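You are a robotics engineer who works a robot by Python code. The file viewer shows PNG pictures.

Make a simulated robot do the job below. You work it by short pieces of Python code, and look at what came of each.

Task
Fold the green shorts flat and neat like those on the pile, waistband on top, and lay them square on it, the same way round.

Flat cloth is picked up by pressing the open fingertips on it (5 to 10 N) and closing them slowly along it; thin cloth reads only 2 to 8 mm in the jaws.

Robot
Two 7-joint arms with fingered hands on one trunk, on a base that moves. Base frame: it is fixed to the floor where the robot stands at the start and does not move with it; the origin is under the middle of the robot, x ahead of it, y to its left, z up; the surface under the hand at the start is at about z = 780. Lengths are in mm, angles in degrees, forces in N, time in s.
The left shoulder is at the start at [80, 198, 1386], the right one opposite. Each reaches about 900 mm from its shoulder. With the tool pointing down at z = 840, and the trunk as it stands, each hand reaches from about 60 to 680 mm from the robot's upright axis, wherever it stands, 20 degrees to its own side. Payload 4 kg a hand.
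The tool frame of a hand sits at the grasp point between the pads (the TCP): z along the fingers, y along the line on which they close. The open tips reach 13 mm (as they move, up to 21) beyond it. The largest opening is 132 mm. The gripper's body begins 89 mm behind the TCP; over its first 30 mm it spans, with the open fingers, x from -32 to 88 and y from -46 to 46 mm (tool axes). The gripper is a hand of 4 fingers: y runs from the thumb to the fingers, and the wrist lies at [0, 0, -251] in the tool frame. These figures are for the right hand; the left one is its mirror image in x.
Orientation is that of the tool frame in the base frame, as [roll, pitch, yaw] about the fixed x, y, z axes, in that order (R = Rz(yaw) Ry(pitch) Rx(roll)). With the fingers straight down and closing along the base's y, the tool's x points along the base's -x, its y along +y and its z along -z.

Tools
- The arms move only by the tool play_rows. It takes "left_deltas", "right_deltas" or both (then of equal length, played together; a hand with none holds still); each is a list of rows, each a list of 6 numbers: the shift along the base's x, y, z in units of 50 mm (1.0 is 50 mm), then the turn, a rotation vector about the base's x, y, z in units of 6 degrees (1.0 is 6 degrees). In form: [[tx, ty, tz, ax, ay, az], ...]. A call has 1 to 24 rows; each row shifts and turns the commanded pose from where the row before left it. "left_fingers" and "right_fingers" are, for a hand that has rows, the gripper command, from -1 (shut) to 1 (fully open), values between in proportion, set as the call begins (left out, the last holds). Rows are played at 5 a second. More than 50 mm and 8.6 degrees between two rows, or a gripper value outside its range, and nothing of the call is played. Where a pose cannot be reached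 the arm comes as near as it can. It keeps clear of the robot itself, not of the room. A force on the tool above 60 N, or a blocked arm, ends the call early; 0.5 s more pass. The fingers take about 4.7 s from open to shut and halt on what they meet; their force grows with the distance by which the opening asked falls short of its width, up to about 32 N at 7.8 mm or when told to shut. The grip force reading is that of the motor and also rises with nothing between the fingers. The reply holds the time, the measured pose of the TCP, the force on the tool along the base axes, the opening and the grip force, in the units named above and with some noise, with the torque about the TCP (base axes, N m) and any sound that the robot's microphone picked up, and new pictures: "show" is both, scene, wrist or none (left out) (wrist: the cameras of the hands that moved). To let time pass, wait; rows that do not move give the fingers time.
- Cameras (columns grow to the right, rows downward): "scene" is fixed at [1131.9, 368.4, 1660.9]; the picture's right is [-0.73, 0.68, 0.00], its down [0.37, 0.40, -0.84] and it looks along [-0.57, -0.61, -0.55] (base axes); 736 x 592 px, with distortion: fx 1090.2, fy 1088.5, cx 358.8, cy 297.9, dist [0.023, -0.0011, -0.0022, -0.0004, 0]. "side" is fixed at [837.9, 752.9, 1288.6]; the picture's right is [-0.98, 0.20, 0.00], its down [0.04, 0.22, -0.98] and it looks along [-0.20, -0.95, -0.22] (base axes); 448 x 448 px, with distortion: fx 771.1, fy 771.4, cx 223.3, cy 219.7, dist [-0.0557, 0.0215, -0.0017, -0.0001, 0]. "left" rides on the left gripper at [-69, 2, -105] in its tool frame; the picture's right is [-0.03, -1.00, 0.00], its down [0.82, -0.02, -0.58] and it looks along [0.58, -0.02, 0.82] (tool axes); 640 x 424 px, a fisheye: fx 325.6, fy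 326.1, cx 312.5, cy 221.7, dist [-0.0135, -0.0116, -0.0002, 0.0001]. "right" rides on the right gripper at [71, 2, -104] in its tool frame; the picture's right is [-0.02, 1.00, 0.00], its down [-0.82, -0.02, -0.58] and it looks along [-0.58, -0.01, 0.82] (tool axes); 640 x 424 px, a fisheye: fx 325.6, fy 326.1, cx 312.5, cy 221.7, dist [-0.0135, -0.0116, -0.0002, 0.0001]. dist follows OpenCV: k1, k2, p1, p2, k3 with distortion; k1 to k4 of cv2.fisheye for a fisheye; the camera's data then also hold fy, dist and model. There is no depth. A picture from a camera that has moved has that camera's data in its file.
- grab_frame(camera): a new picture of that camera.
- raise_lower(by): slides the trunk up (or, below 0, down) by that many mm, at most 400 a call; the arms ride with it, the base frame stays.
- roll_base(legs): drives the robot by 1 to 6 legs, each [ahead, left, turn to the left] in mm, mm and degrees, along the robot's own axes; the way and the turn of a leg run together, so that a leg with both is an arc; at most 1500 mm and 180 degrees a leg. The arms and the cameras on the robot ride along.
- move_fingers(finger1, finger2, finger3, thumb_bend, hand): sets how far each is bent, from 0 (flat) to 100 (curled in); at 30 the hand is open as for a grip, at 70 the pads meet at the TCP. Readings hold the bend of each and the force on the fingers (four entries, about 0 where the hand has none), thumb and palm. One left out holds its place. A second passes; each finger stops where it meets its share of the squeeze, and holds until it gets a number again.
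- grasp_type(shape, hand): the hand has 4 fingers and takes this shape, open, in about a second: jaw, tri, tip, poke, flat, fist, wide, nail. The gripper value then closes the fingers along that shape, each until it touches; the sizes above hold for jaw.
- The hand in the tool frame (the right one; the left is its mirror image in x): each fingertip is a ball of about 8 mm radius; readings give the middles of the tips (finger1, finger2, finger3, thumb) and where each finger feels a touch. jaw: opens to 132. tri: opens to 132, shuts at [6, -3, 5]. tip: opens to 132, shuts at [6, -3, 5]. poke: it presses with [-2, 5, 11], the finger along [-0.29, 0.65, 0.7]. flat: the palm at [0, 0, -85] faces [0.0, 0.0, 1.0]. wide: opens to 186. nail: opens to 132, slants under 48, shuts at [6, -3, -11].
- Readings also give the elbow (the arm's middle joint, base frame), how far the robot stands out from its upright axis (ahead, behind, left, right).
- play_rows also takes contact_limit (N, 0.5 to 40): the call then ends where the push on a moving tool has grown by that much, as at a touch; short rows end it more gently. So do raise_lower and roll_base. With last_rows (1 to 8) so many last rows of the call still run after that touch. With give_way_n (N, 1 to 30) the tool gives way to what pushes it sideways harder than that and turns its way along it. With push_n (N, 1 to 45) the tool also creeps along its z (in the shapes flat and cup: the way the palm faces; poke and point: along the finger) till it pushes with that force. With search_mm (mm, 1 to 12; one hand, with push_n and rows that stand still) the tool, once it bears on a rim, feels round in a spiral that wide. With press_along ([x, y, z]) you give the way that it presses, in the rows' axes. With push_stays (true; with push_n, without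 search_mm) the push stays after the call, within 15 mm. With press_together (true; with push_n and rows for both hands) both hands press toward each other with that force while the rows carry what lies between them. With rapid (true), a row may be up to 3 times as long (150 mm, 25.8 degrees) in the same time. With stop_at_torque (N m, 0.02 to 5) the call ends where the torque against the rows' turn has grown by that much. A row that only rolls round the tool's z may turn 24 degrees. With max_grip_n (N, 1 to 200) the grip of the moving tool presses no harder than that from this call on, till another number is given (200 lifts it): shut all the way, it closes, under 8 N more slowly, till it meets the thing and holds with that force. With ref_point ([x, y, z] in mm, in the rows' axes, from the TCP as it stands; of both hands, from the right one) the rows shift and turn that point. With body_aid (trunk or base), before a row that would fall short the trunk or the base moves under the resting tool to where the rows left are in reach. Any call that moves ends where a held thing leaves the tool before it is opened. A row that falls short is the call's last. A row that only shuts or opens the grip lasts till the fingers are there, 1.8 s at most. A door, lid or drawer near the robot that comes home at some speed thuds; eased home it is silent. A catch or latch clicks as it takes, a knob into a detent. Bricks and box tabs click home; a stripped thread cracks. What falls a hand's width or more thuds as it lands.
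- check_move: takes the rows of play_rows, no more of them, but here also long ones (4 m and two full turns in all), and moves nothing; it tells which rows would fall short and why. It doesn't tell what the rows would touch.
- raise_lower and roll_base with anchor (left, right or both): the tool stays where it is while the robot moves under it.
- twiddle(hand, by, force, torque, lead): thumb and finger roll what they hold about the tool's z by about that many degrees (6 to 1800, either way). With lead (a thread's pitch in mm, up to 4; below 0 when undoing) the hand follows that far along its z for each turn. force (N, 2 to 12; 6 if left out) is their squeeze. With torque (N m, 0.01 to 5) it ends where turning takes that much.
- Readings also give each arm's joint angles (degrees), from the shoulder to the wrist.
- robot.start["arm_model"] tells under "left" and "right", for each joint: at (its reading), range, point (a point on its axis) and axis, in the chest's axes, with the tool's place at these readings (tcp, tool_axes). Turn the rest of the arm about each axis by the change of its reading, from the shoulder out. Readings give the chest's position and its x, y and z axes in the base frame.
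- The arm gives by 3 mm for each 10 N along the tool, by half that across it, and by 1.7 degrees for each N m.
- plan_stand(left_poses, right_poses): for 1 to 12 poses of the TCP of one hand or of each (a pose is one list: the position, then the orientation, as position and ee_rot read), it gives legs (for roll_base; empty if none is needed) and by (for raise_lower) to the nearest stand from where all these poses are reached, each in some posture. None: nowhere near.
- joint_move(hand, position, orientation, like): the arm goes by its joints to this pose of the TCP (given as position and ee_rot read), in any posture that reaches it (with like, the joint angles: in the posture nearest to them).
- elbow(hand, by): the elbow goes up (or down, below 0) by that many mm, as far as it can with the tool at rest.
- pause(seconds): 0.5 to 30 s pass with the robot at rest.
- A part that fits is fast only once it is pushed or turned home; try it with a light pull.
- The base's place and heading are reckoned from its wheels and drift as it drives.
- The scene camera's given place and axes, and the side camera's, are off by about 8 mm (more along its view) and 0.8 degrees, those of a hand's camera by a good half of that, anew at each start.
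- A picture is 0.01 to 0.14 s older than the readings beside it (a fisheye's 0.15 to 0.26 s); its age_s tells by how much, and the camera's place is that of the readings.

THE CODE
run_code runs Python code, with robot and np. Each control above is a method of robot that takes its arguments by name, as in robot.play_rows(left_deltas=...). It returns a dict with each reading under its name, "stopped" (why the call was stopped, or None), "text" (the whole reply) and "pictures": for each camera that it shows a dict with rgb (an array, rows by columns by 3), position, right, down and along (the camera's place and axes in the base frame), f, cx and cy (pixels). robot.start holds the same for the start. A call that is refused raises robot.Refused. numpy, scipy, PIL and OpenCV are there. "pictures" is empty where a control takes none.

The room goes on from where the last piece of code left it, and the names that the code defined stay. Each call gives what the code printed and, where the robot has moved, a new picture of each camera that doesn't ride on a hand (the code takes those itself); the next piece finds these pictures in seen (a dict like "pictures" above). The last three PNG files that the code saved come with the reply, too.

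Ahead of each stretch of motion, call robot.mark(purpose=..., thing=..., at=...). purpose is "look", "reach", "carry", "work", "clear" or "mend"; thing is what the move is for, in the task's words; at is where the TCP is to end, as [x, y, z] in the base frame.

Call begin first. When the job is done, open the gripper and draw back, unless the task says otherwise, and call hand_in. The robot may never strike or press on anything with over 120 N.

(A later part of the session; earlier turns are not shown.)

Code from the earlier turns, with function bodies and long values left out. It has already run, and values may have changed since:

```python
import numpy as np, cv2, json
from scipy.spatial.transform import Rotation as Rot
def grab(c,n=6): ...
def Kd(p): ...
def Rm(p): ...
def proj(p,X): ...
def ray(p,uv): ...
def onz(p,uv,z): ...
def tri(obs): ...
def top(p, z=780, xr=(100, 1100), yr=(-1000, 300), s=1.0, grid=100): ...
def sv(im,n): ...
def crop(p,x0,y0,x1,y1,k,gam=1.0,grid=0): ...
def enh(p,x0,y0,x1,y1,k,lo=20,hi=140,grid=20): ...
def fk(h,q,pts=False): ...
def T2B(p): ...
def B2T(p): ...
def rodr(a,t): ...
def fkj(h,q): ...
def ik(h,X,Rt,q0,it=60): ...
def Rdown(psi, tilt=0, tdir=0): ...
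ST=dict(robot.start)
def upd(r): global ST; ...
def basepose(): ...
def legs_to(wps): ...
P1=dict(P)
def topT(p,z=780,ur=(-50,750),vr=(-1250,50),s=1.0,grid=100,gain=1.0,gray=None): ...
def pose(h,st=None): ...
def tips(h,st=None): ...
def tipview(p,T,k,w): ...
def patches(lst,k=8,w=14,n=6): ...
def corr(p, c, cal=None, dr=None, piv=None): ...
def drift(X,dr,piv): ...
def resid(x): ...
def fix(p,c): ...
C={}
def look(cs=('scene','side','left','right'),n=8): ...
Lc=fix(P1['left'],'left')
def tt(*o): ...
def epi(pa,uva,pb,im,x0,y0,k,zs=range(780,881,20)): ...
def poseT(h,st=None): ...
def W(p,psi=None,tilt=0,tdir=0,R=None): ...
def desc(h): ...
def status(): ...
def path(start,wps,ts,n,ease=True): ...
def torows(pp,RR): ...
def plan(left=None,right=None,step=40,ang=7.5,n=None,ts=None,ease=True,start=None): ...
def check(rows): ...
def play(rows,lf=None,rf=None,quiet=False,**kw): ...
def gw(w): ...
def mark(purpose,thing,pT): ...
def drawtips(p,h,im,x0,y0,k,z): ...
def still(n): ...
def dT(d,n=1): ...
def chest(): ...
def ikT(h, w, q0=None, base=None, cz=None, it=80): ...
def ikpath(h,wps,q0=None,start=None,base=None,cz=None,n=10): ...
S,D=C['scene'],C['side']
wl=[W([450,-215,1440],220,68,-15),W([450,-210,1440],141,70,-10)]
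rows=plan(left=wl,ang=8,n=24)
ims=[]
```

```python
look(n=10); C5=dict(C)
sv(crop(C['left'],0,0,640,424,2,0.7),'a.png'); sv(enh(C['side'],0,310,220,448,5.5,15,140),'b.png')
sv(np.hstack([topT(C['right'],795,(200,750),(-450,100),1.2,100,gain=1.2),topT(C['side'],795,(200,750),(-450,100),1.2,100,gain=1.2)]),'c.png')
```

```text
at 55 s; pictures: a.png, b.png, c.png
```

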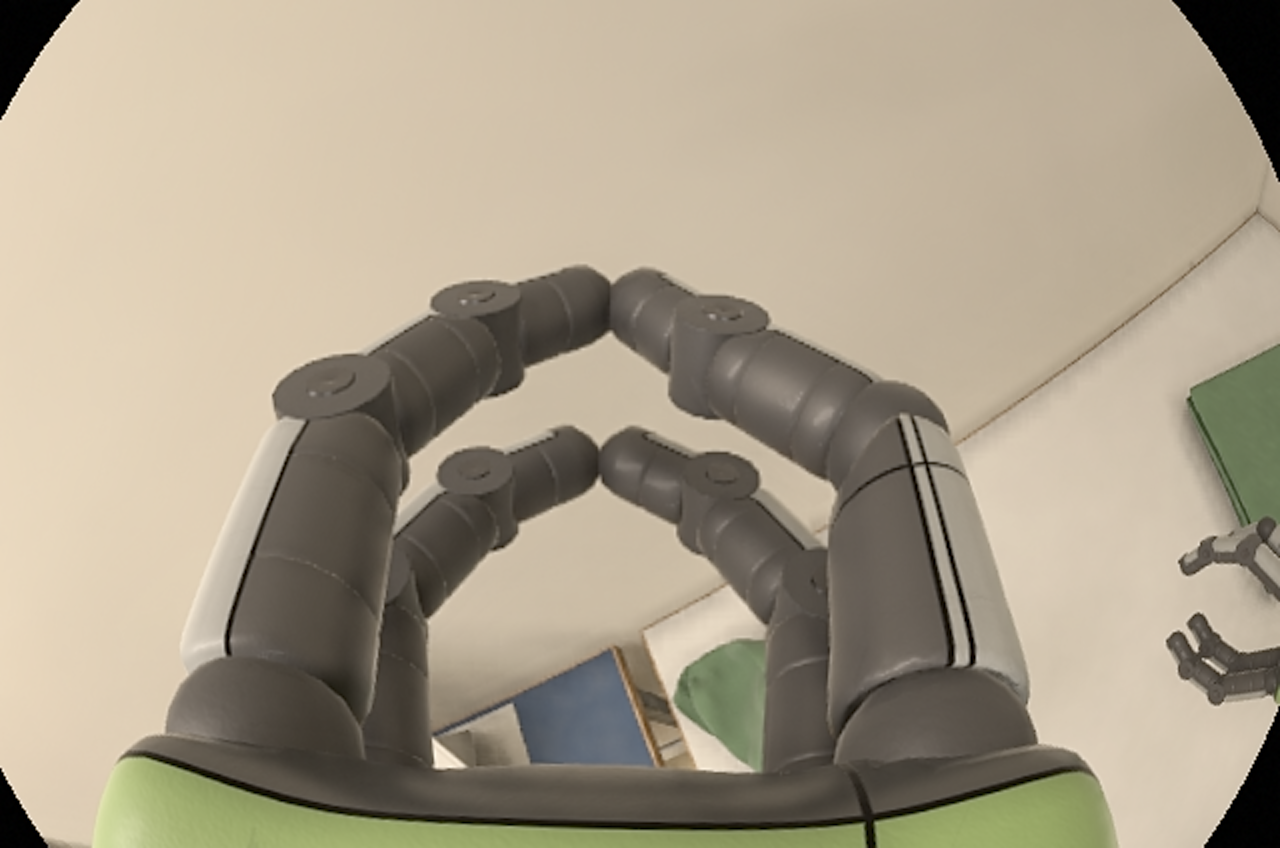

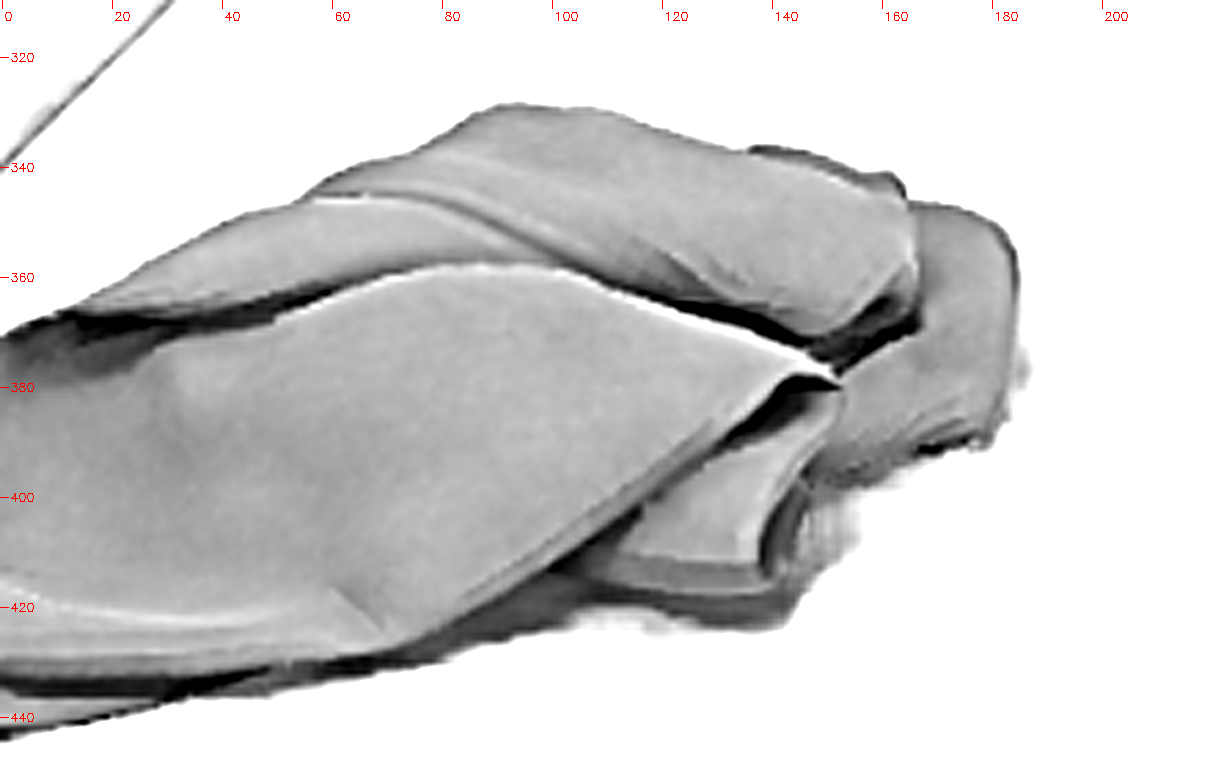

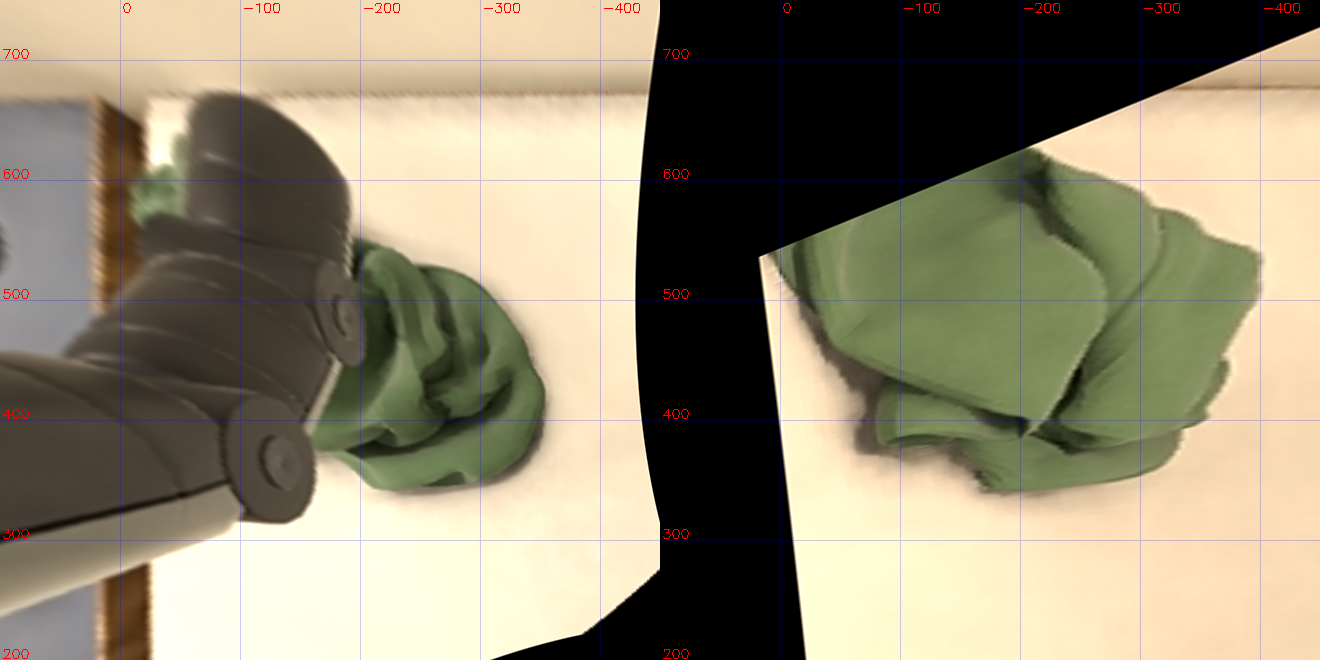

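```python
wl=[W([450,-160,1250],205,45,0),W([460,-90,1060],268,15,0)]
rows=plan(left=wl,ang=8,step=45)
check(rows)
mark('mend','green shorts',[460,-90,1060])
play(rows,lf=1)
look(('left',),16); sv(crop(C['left'],0,0,640,424,2,0.7),'a.png'); sv(topT(C['left'],800,(300,700),(-400,50),2.6,50,gray=(20,140)),'b.png')
```

```text
21 rows; every row is in reach
left fingertips at the last pose, as now bent (base frame): [[831.0, -206.0, 1054.0], [816.0, -239.0, 1054.0], [829.0, -243.0, 1057.0], [842.0, -210.0, 1058.0]]
left joints allow a turn about the tool's z of: [110.0, -260.0]
t 60.3 stopped None base [-133. -397.] 0.2 chest z 1380.3
left T[458.7, -89.5, 1060.2] x=[-0.03, -1.0, -0.01] z=[0.25, 0.0, -0.97] w=131.9 gf=0.0 F=[1.4, 0.2, 1.0] ff=[0.0, 0.0, 0.1, 0.1, 0.0, 0.1] q=[13, 8, 52, 64, 128, 142, -69]
right T[350.2, -469.5, 1070.5] x=[-0.03, -0.87, -0.49] z=[0.76, 0.3, -0.58] w=43.6 gf=0.1 F=[-0.2, 0.5, -0.9] ff=[0.0, 0.0, 0.0, 0.0, 0.0, 0.0] q=[-13, -40, 43, 119, 165, 80, 6]
at 60 s; pictures: scene, side, a.png, b.png
```

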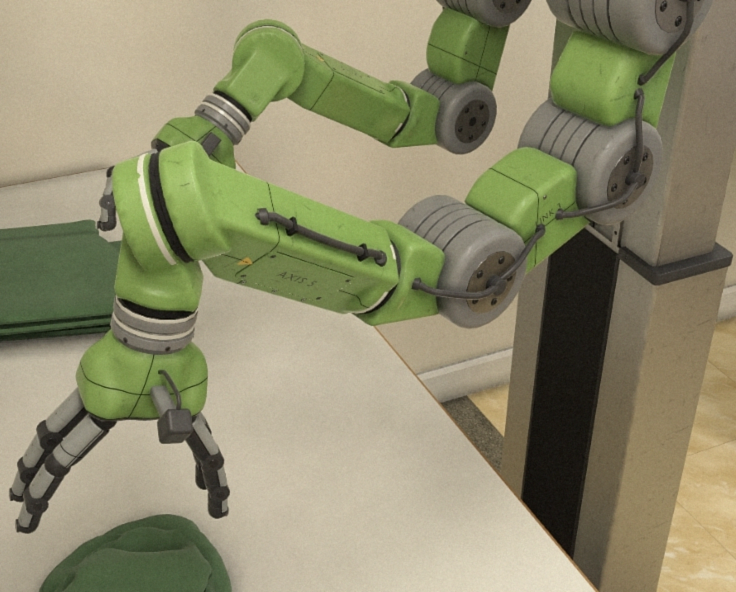

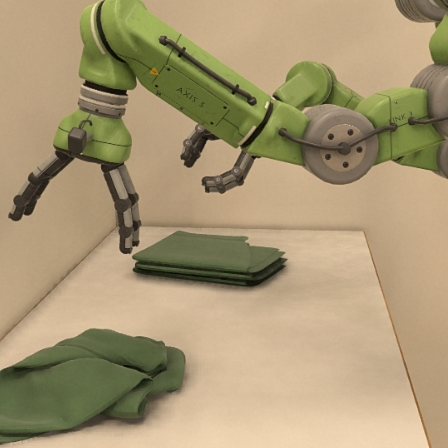

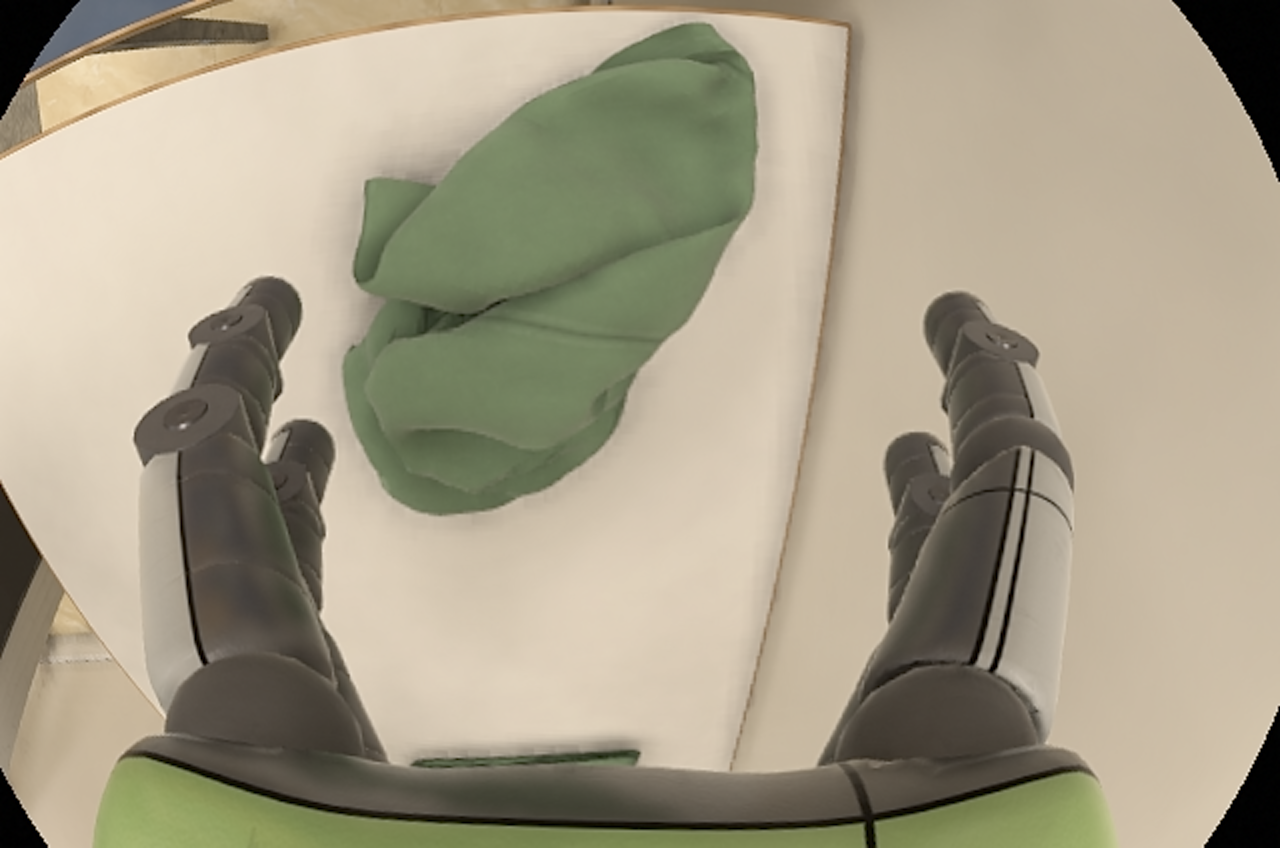

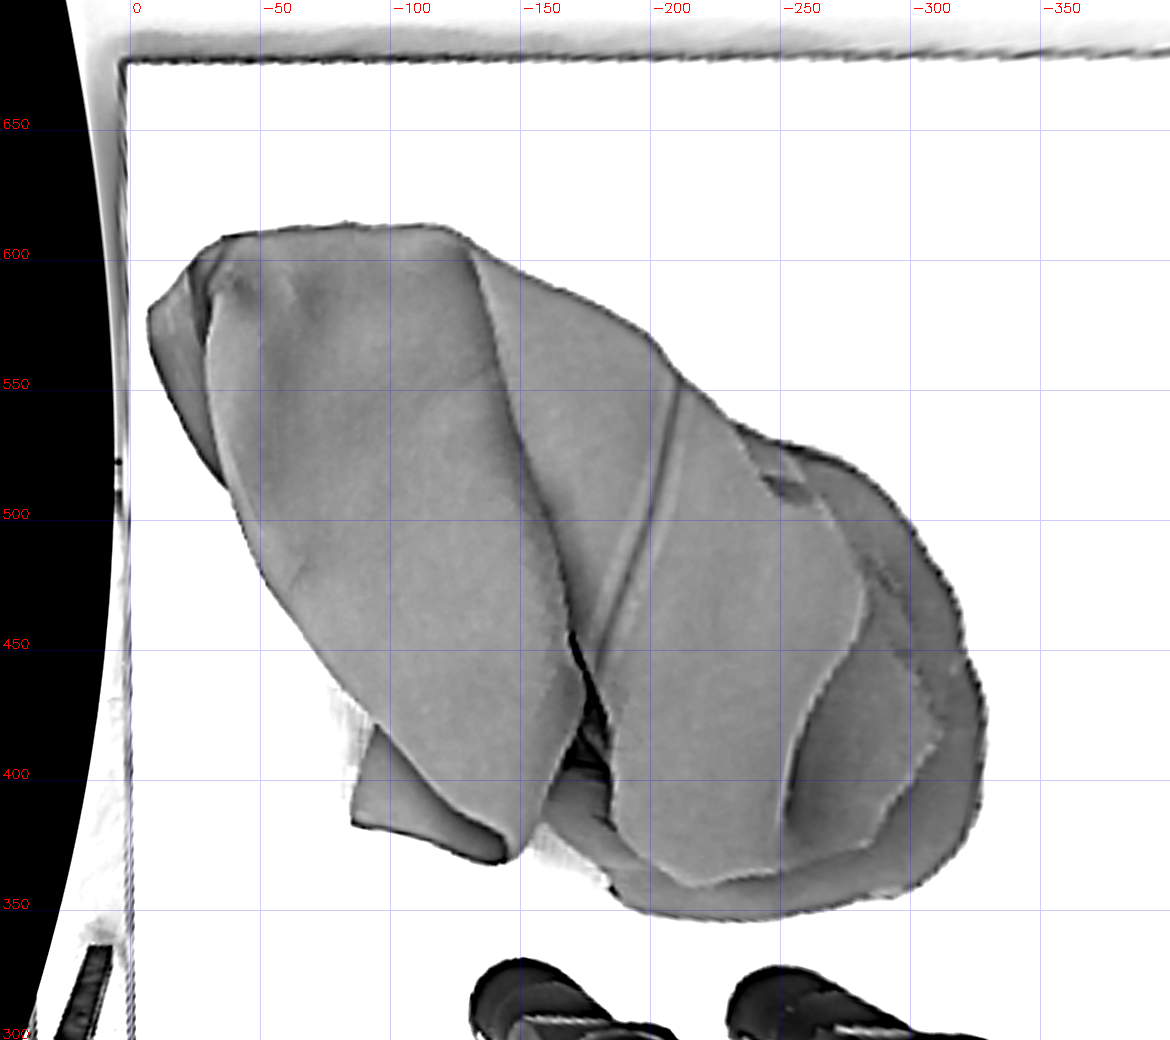

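```python
look(n=32); C6=dict(C)
sv(enh(C['left'],160,60,290,190,9,60,150),'a.png'); sv(enh(C['left'],270,0,390,120,9,60,150),'b.png'); sv(enh(C['side'],0,350,170,448,8,30,130),'c.png')
```

```text
at 60 s; pictures: a.png, b.png, c.png
```

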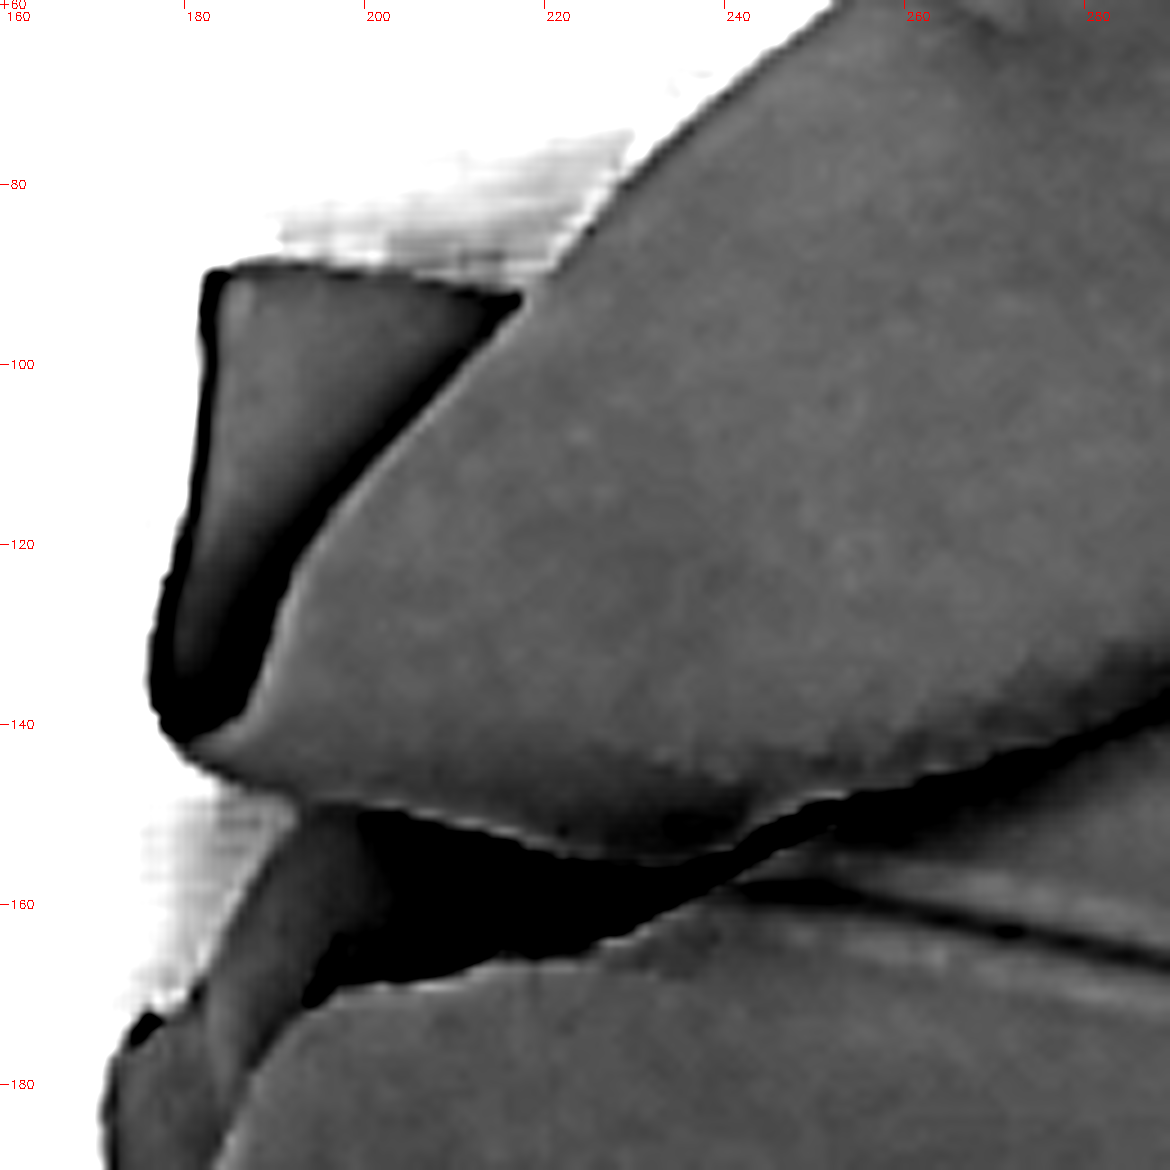

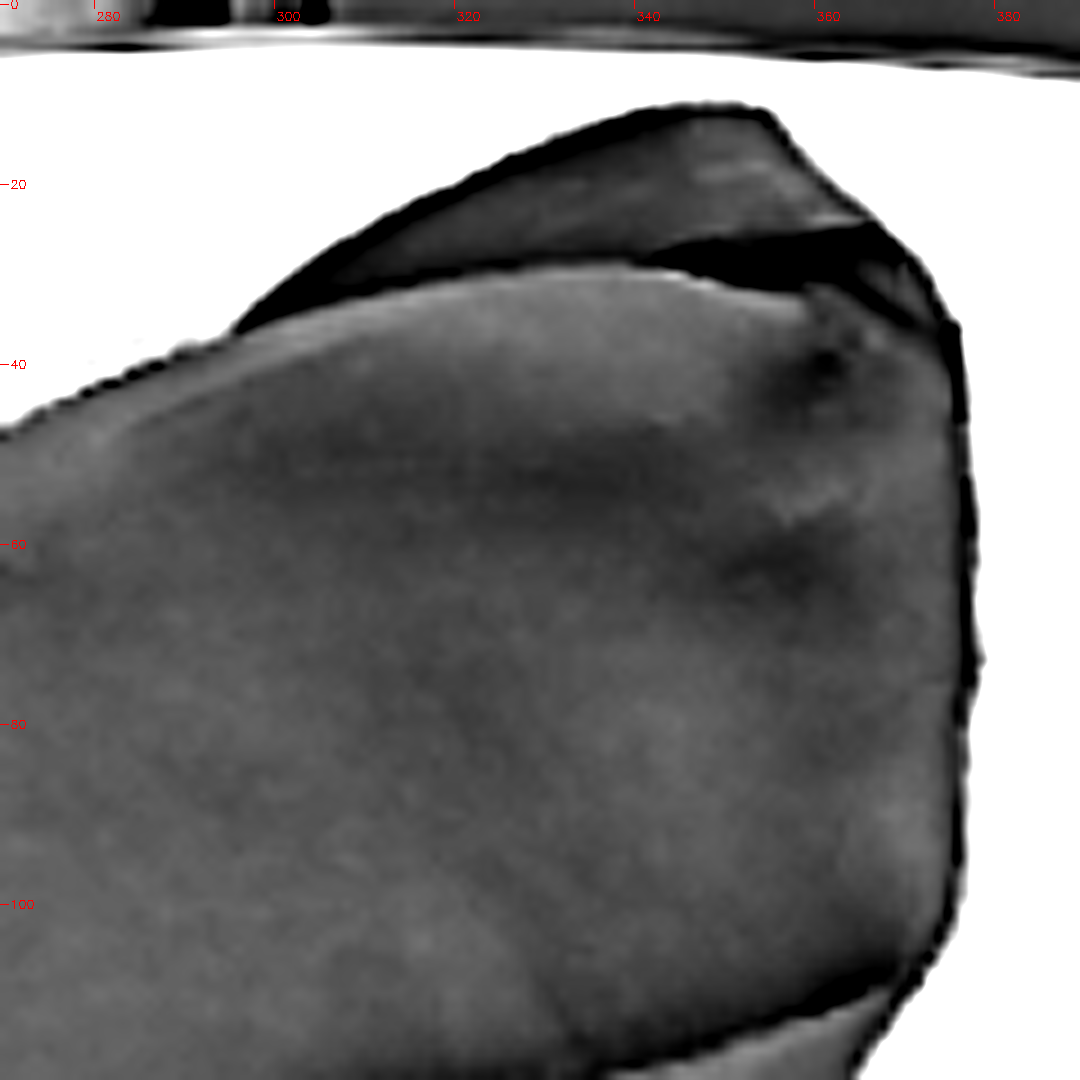

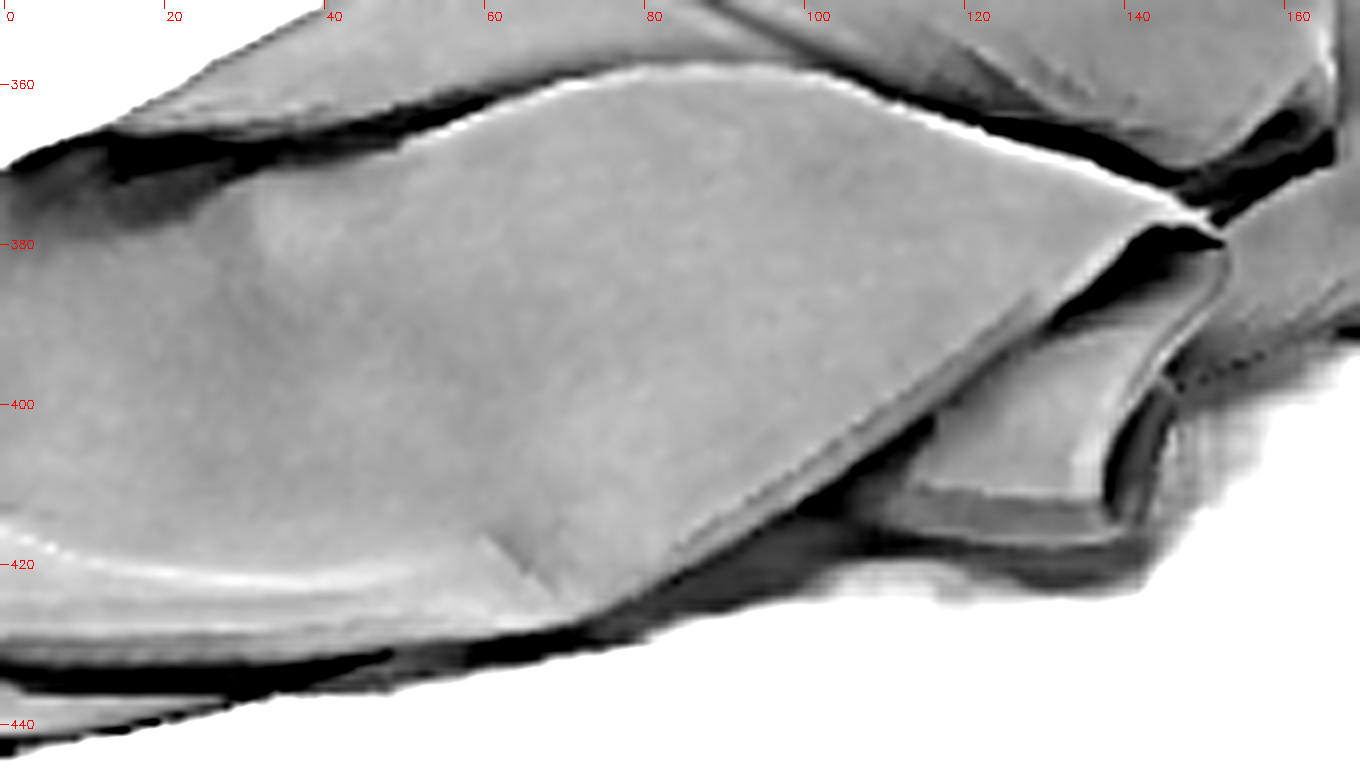

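```python
wl=[W([480,-35,925],268,28,-50)]
rows=plan(left=wl,ang=6,step=35)
check(rows)
mark('look','waistband of the green shorts',[480,-35,925])
play(rows)
look(('left',),24); C7=dict(C); sv(crop(C['left'],0,0,640,424,2,0.7),'a.png'); sv(enh(C['left'],90,20,520,260,3.2,40,150),'b.png')
```

```text
5 rows; left hand would fall short: row 5 (row 5: joint 5 at its end (1 is at the shoulder); short by 18.0 mm and 3.0 degrees; another posture of the arm reaches the last pose; with body_aid the robot looks for a place from which the rows are in reach)
left fingertips at the last pose, as now bent (base frame): [[806.0, -146.0, 891.0], [793.0, -177.0, 903.0], [928.0, -216.0, 950.0], [941.0, -185.0, 938.0]]
left hand out of reach, approached as far as the arm can: row 5 (row 5: joint 5 at its end (1 is at the shoulder); short by 18.0 mm and 3.0 degrees)
left joints allow a turn about the tool's z of: [100.0, -230.0]
t 62.7 stopped None base [-133. -397.] 0.2 chest z 1380.3
left T[477.1, -42.0, 940.9] x=[-0.08, -0.95, 0.31] z=[0.3, -0.32, -0.9] w=131.9 gf=0.2 F=[1.7, 1.2, 1.2] ff=[0.0, 0.1, 0.0, 0.0, 0.0, 0.0] q=[27, 24, 17, 64, 165, 119, -65]
right T[350.3, -469.2, 1070.6] x=[-0.03, -0.87, -0.49] z=[0.76, 0.3, -0.58] w=43.6 gf=0.1 F=[-0.3, 0.5, -0.6] ff=[0.0, 0.0, 0.1, 0.1, 0.1, 0.0] q=[-13, -40, 43, 119, 165, 80, 6]
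at 63 s; pictures: scene, side, a.png, b.png
```

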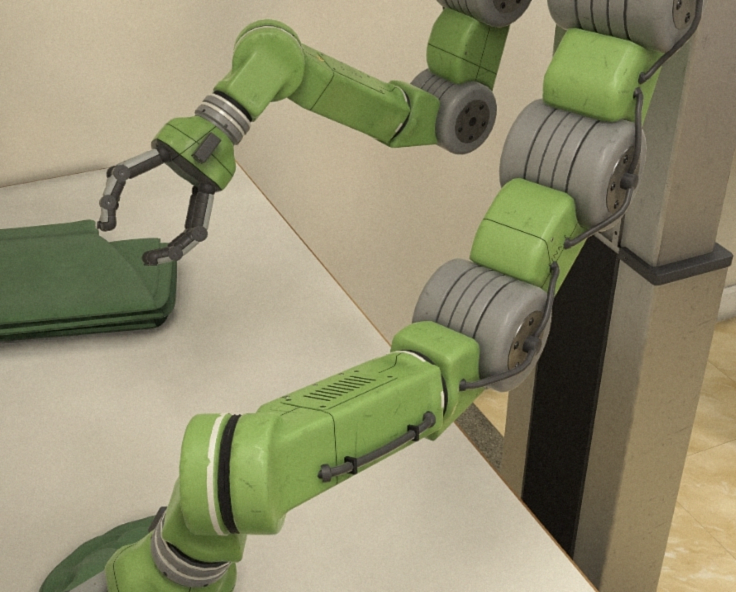

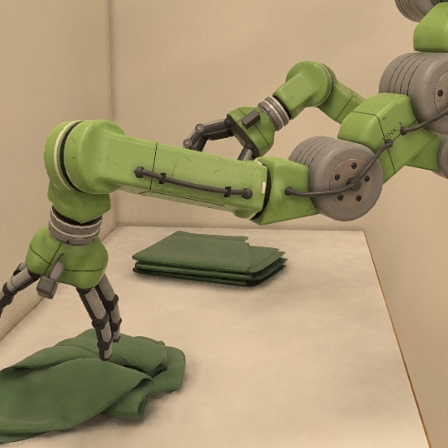

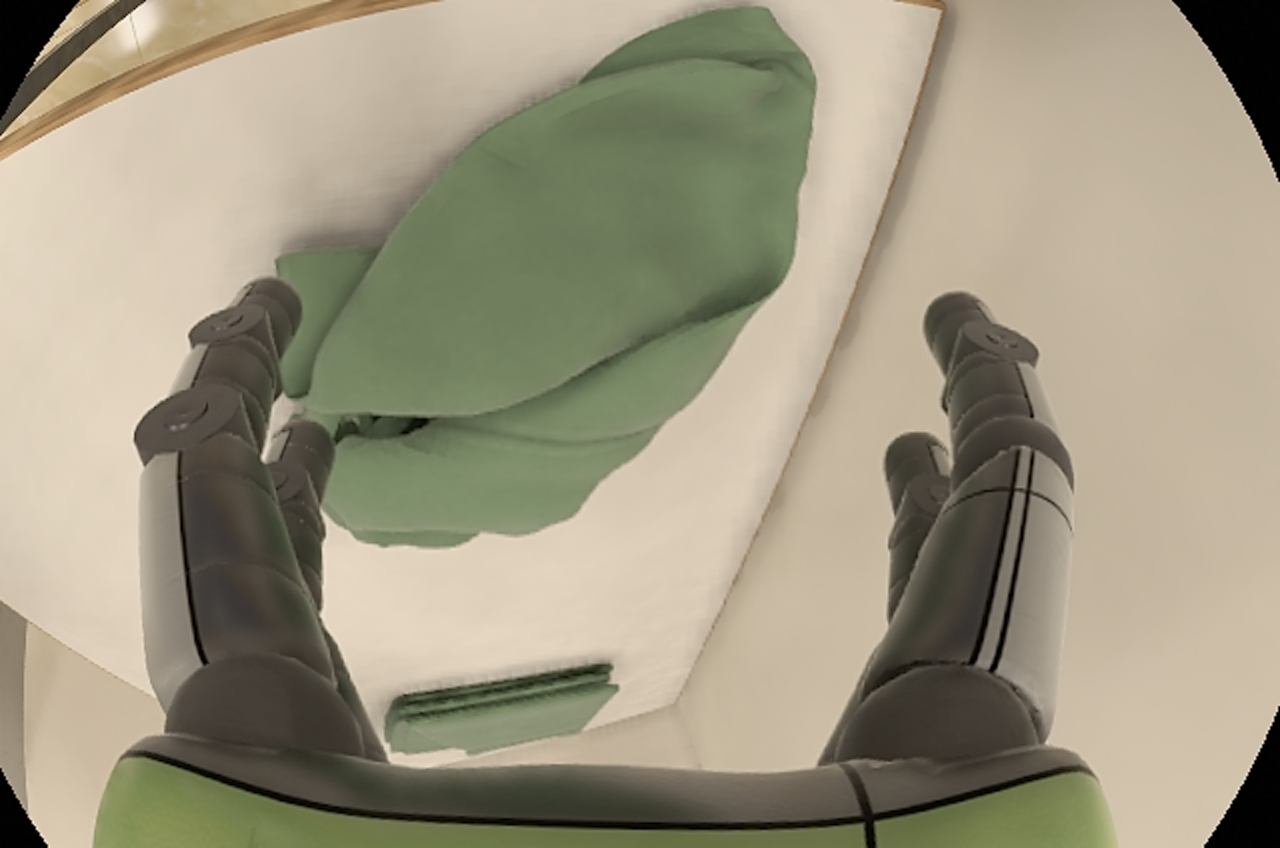

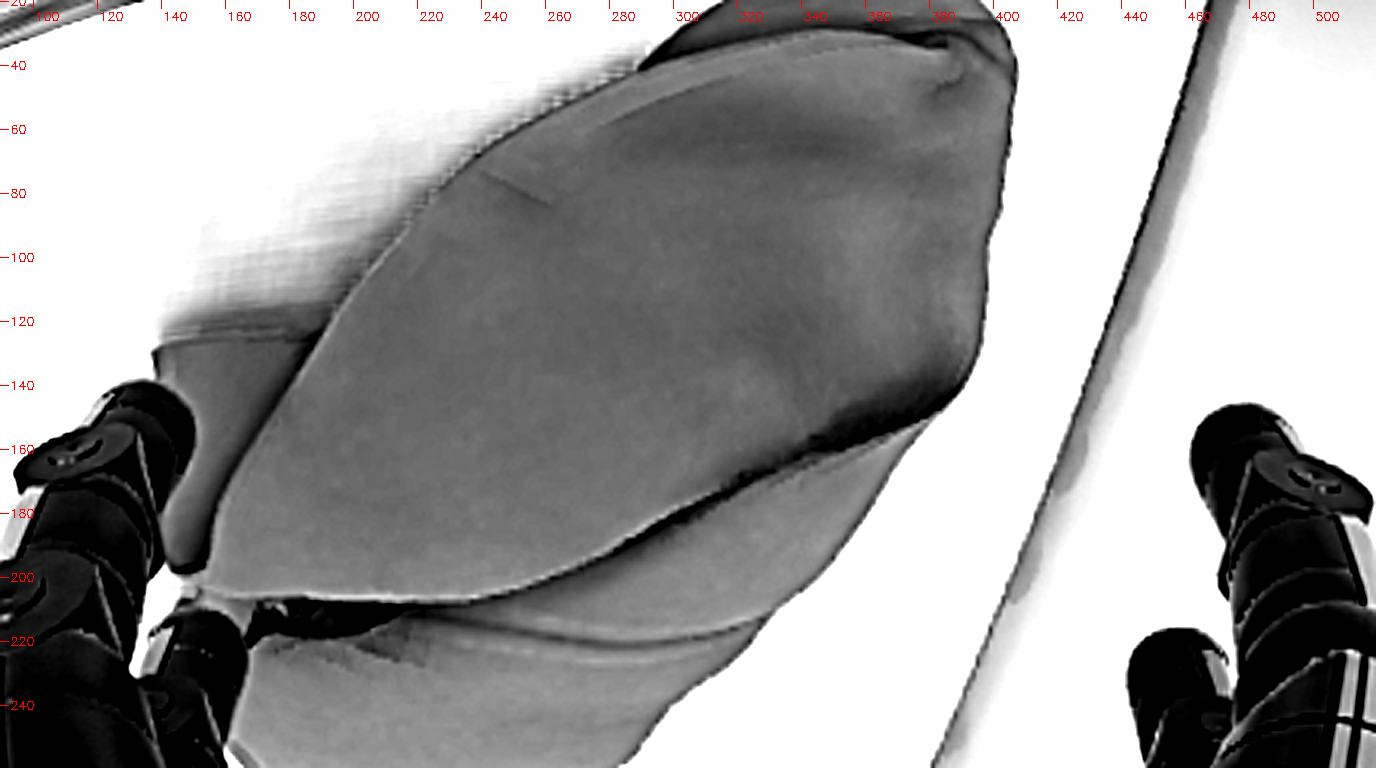

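```python
def ok(rows):
    n=len(next(iter(rows.values()))); k=int(np.ceil(n/24)); kw={}
    for h,r in rows.items():
        if k>1:
            rr=[]
            for i in range(0,n,k):
                b=r[i:i+k]; Rr=Rot.identity()
                for x in b: Rr=Rot.from_rotvec(np.radians(x[3:]*6))*Rr
                rr.append(np.r_[b[:,:3].sum(0),np.degrees(Rr.as_rotvec())/6])
            r=np.array(rr)
        kw[h+'_deltas']=r.tolist()
    t=robot.check_move(**kw)['text']; print(n,'rows;',t.split('\n')[0])
    assert 'every row is in reach' in t, 'not in reach'
look(('left',),48); C7=dict(C)
sv(enh(C['left'],125,100,235,230,9,50,130),'a.png'); sv(enh(C['left'],270,0,420,90,9,50,130),'b.png')
L6,L7,D=C6['left'],C7['left'],C6['side']
print('flap corner',tt((L6,(183,90)),(L7,(138,129))),tt((L6,(183,90)),(D,(140,416))))
print('lobe tip',tt((L6,(180,142)),(L7,(150,203))),tt((L6,(180,142)),(D,(152,379))))
print('dimple',tt((L6,(268,64)),(L7,(250,78))),tt((D,(65,421)),(L7,(250,78))))
print('far line',tt((L6,(373,37)),(L7,(403,46))))
print('far tip',tt((L6,(355,12)),(L7,(383,4))))
```

```text
flap corner ([383.0, -86.0, 797.0], [0.2, 0.2]) ([381.0, -87.0, 794.0], [1.5, 1.5])
lobe tip ([377.0, -136.0, 832.0], [1.4, 1.4]) ([374.0, -138.0, 825.0], [1.0, 1.0])
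dimple ([481.0, -70.0, 782.0], [1.6, 1.6]) ([478.0, -65.0, 792.0], [0.1, 0.1])
far line ([601.0, -38.0, 807.0], [1.6, 1.6])
far tip ([586.0, -7.0, 788.0], [0.8, 0.8])
at 63 s; pictures: a.png, b.png
```

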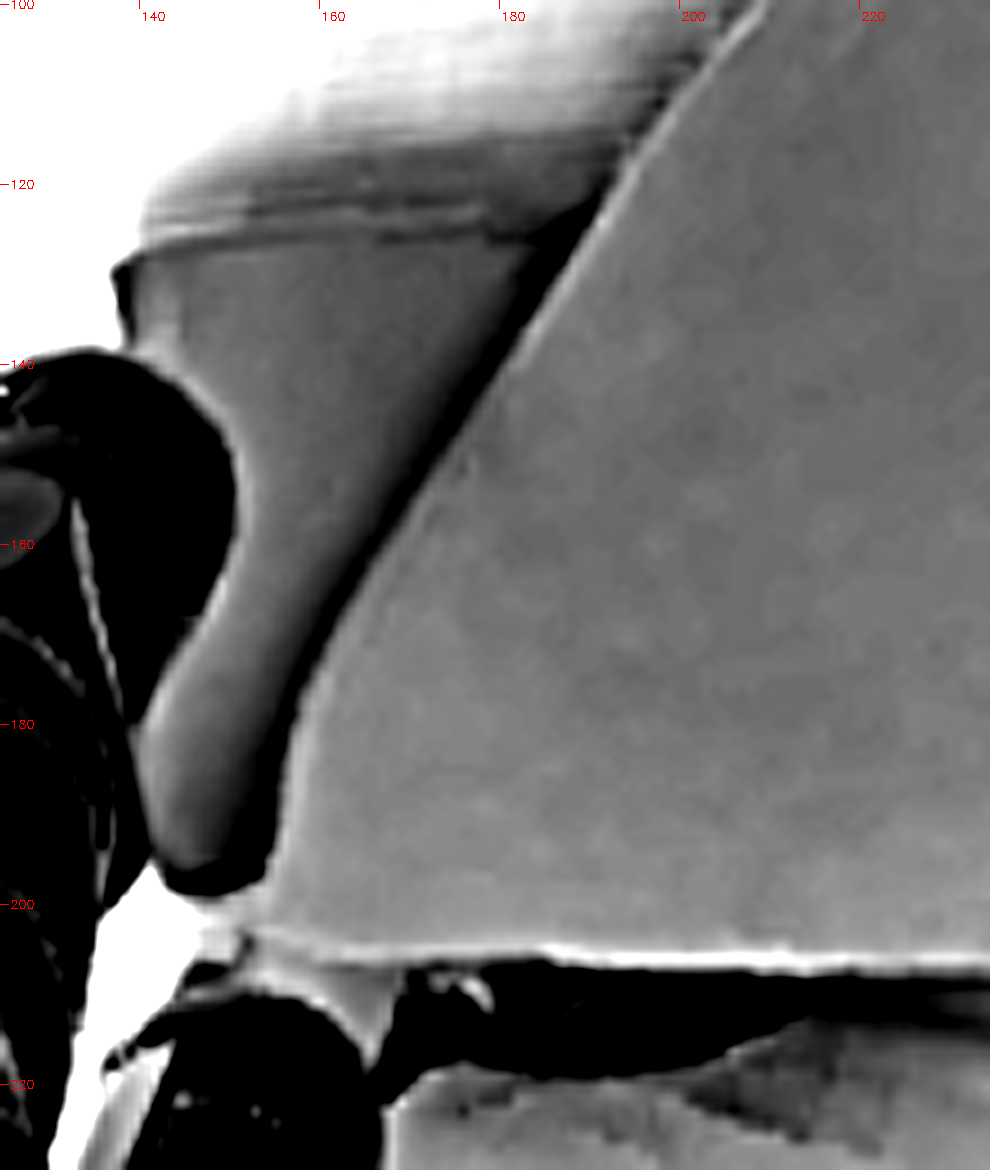

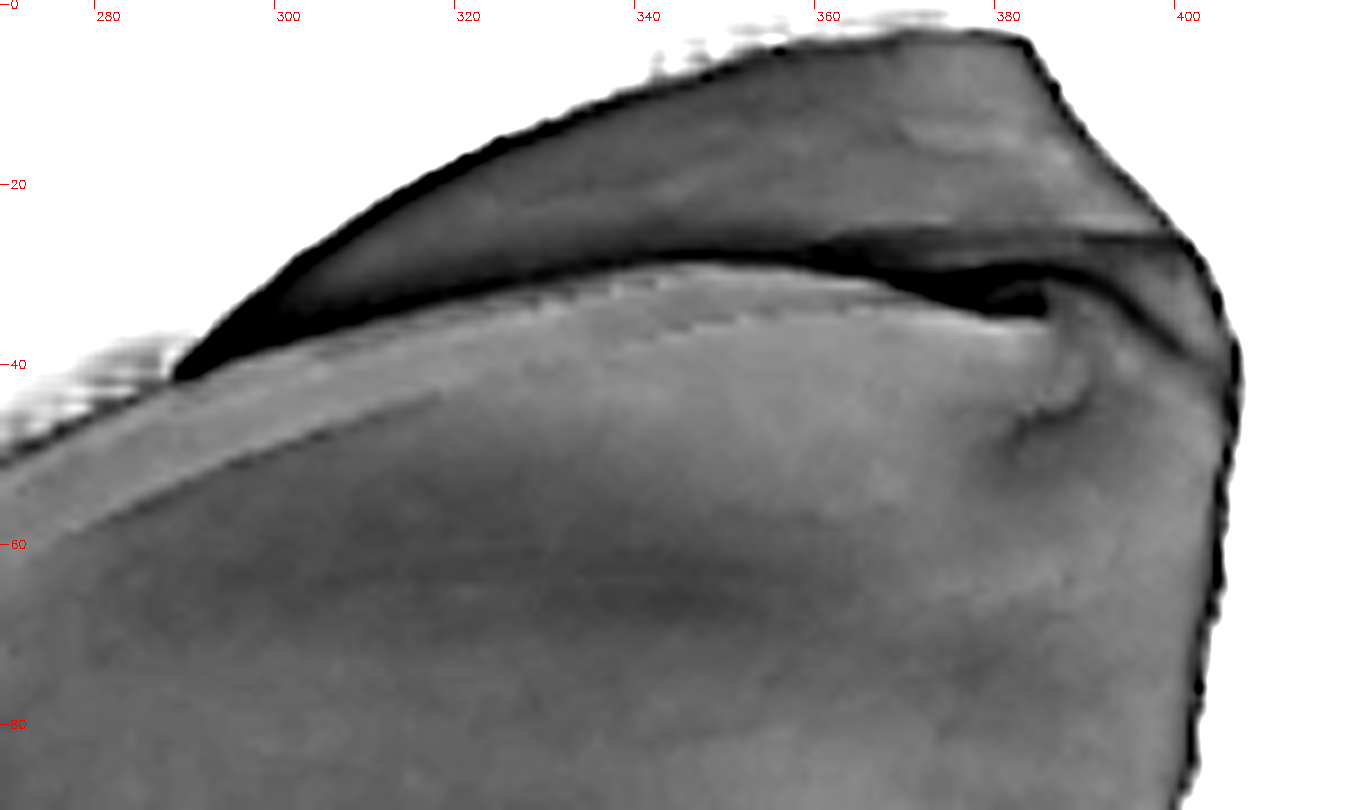

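```python
def vplane(p,a,b):
    P_=onz(p,[a,b],600); o=p['position']; d=(P_.mean(0)-o)[:2]; return o[:2],d/np.linalg.norm(d)
def inter(l1,l2):
    t=np.linalg.solve(np.c_[l1[1],-l2[1]],l2[0]-l1[0]); return B2T(np.r_[l1[0]+t[0]*l1[1],0])[:2]
S1=fix(P1['scene'],'scene')
print('front-left',inter(vplane(S1,(577,540),(608,290)),vplane(Lc,(242,311),(231,382))))
print('front-right',inter(vplane(S1,(502,465),(525,220)),vplane(Lc,(344,312),(347,385))))
print('table edge',B2T(onz(S1,[(417,374),(597,591)],778)).round(0),B2T(onz(Lc,[(200,306),(300,311),(440,308)],778)).round(0))
print('far-left table corner',B2T(onz(L6,[(425,12)],778)),B2T(onz(L7,[(471,2)],778)))
for b,cz in (((-60,-350,0),1380),((-60,-350,0),1280),((-50,-350,0),1330)):
    for psi in (280,100,190):
        q,e,a=ikT('left',W([575,-25,795],psi),base=b,cz=cz); print(b,cz,psi,q.round(),round(e))
sv(np.hstack([topT(p,795,(490,630),(-100,20),5.5,20,gray=(50,140)) for p in (L6,L7)]),'a.png')
```

```text
front-left [-149.16411948 -275.14905576]
front-right [-195.76077477 -529.63493221]
table edge [[  -4. -466.  778.]
 [  -5.  -51.  778.]] [[   0. -224.  778.]
 [   1. -420.  778.]
 [   4. -699.  778.]]
far-left table corner [[692.28670381   4.89608975 778.        ]] [[688.37470668   3.92107119 778.        ]]
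(-60, -350, 0) 1380 280 [ 13.  62. -13.  16. 159.  76. -24.] 12
(-60, -350, 0) 1380 100 [   8.   89.  -24.    4.  162.   46. -170.] 248
(-60, -350, 0) 1380 190 [  13.   72.  -19.    4.  162.   65. -110.] 18
(-60, -350, 0) 1280 280 [ 13.  42.   7.  43. 143. 112. -39.] 0
(-60, -350, 0) 1280 100 [   1.  122.  -24.    4.  137.  114. -170.] 434
(-60, -350, 0) 1280 190 [  13.   41.   11.   39.  144.  111. -129.] 0
(-50, -350, 0) 1330 280 [ 13.  44.   2.  39. 149. 101. -34.] 0
(-50, -350, 0) 1330 100 [   7.   74.  -24.    4.  162.   52. -170.] 72
(-50, -350, 0) 1330 190 [  13.   43.    4.   36.  149.  100. -124.] 0
at 63 s; pictures: a.png
```

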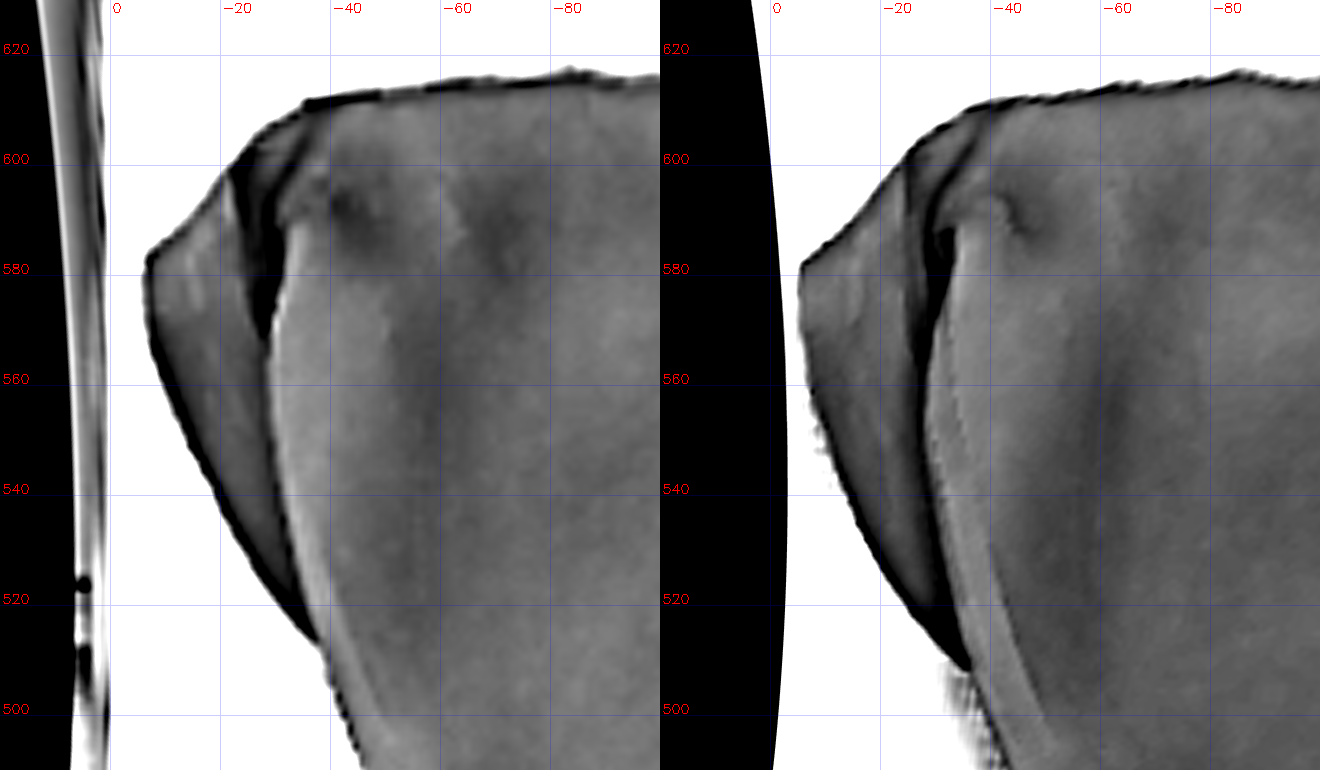

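```python
mark('mend','waistband corner of the green shorts',[577,-50,850])
lg=legs_to([(-55,-355,0)]); print(lg)
r=upd(robot.roll_base(legs=lg)); status()
r=upd(robot.raise_lower(by=-55)); status()
rows=plan(left=[W([572,-35,868],225,8,-30),W([575,-50,850],190)],step=20,ang=8)
ok(rows)
```

```text
[[78.12447503077087, 41.9832614063555, -0.20000000000000284]]
t 64.4 stopped None base [ -55. -354.] 0.1 chest z 1380.2
left T[560.0, -2.2, 939.2] x=[-0.09, -0.95, 0.31] z=[0.3, -0.32, -0.9] w=131.9 gf=0.1 F=[1.5, -0.5, -0.8] ff=[0.0, 0.1, 0.0, 0.0, 0.1, 0.1] q=[27, 28, 10, 69, 164, 120, -65]
right T[430.6, -428.4, 1069.8] x=[-0.03, -0.87, -0.49] z=[0.76, 0.3, -0.58] w=43.6 gf=0.0 F=[-0.5, 0.0, 0.2] ff=[0.0, 0.1, 0.0, 0.0, 0.0, 0.1] q=[-13, -40, 43, 119, 165, 80, 6]
t 65.6 stopped None base [ -55. -354.] 0.1 chest z 1325.5
left T[558.0, -3.1, 886.2] x=[-0.09, -0.95, 0.31] z=[0.3, -0.32, -0.9] w=131.9 gf=0.1 F=[1.9, 2.0, -0.2] ff=[0.0, 0.0, 0.1, 0.1, 0.0, 0.1] q=[27, 28, 9, 69, 164, 120, -65]
right T[428.4, -430.0, 1016.0] x=[-0.03, -0.87, -0.49] z=[0.76, 0.3, -0.58] w=43.6 gf=0.1 F=[-0.5, 0.8, -0.2] ff=[0.0, 0.0, 0.0, 0.0, 0.0, 0.0] q=[-13, -39, 42, 119, 165, 80, 6]
13 rows; every row is in reach
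at 66 s; pictures: scene, side
```

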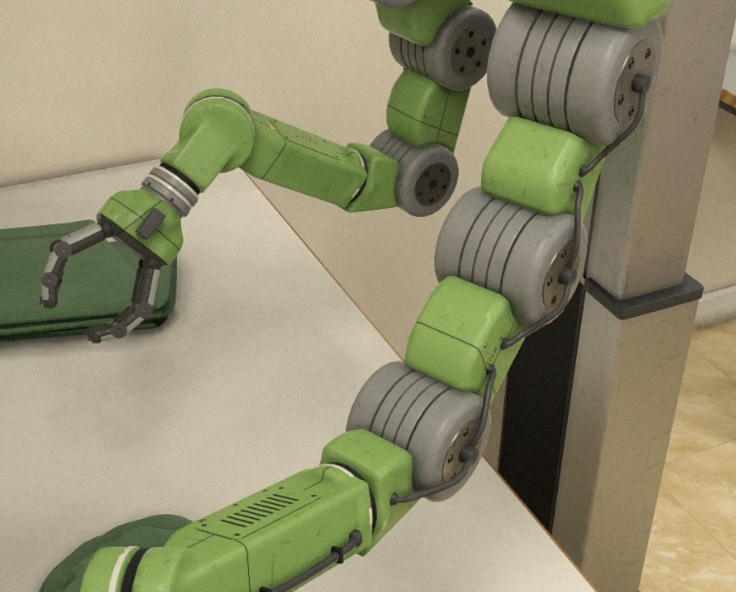

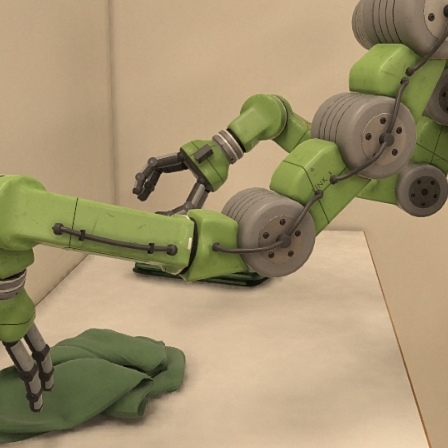

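```python
look(('left',),16); C8=dict(C); sv(crop(C['left'],0,0,640,424,2,0.7),'a.png'); sv(np.hstack([topT(C['left'],778,(480,730),(-200,30),2.8,20,gray=(50,200)),topT(C['left'],797,(480,730),(-200,30),2.8,20,gray=(40,140))]),'b.png')
```

```text
at 66 s; pictures: a.png, b.png
```

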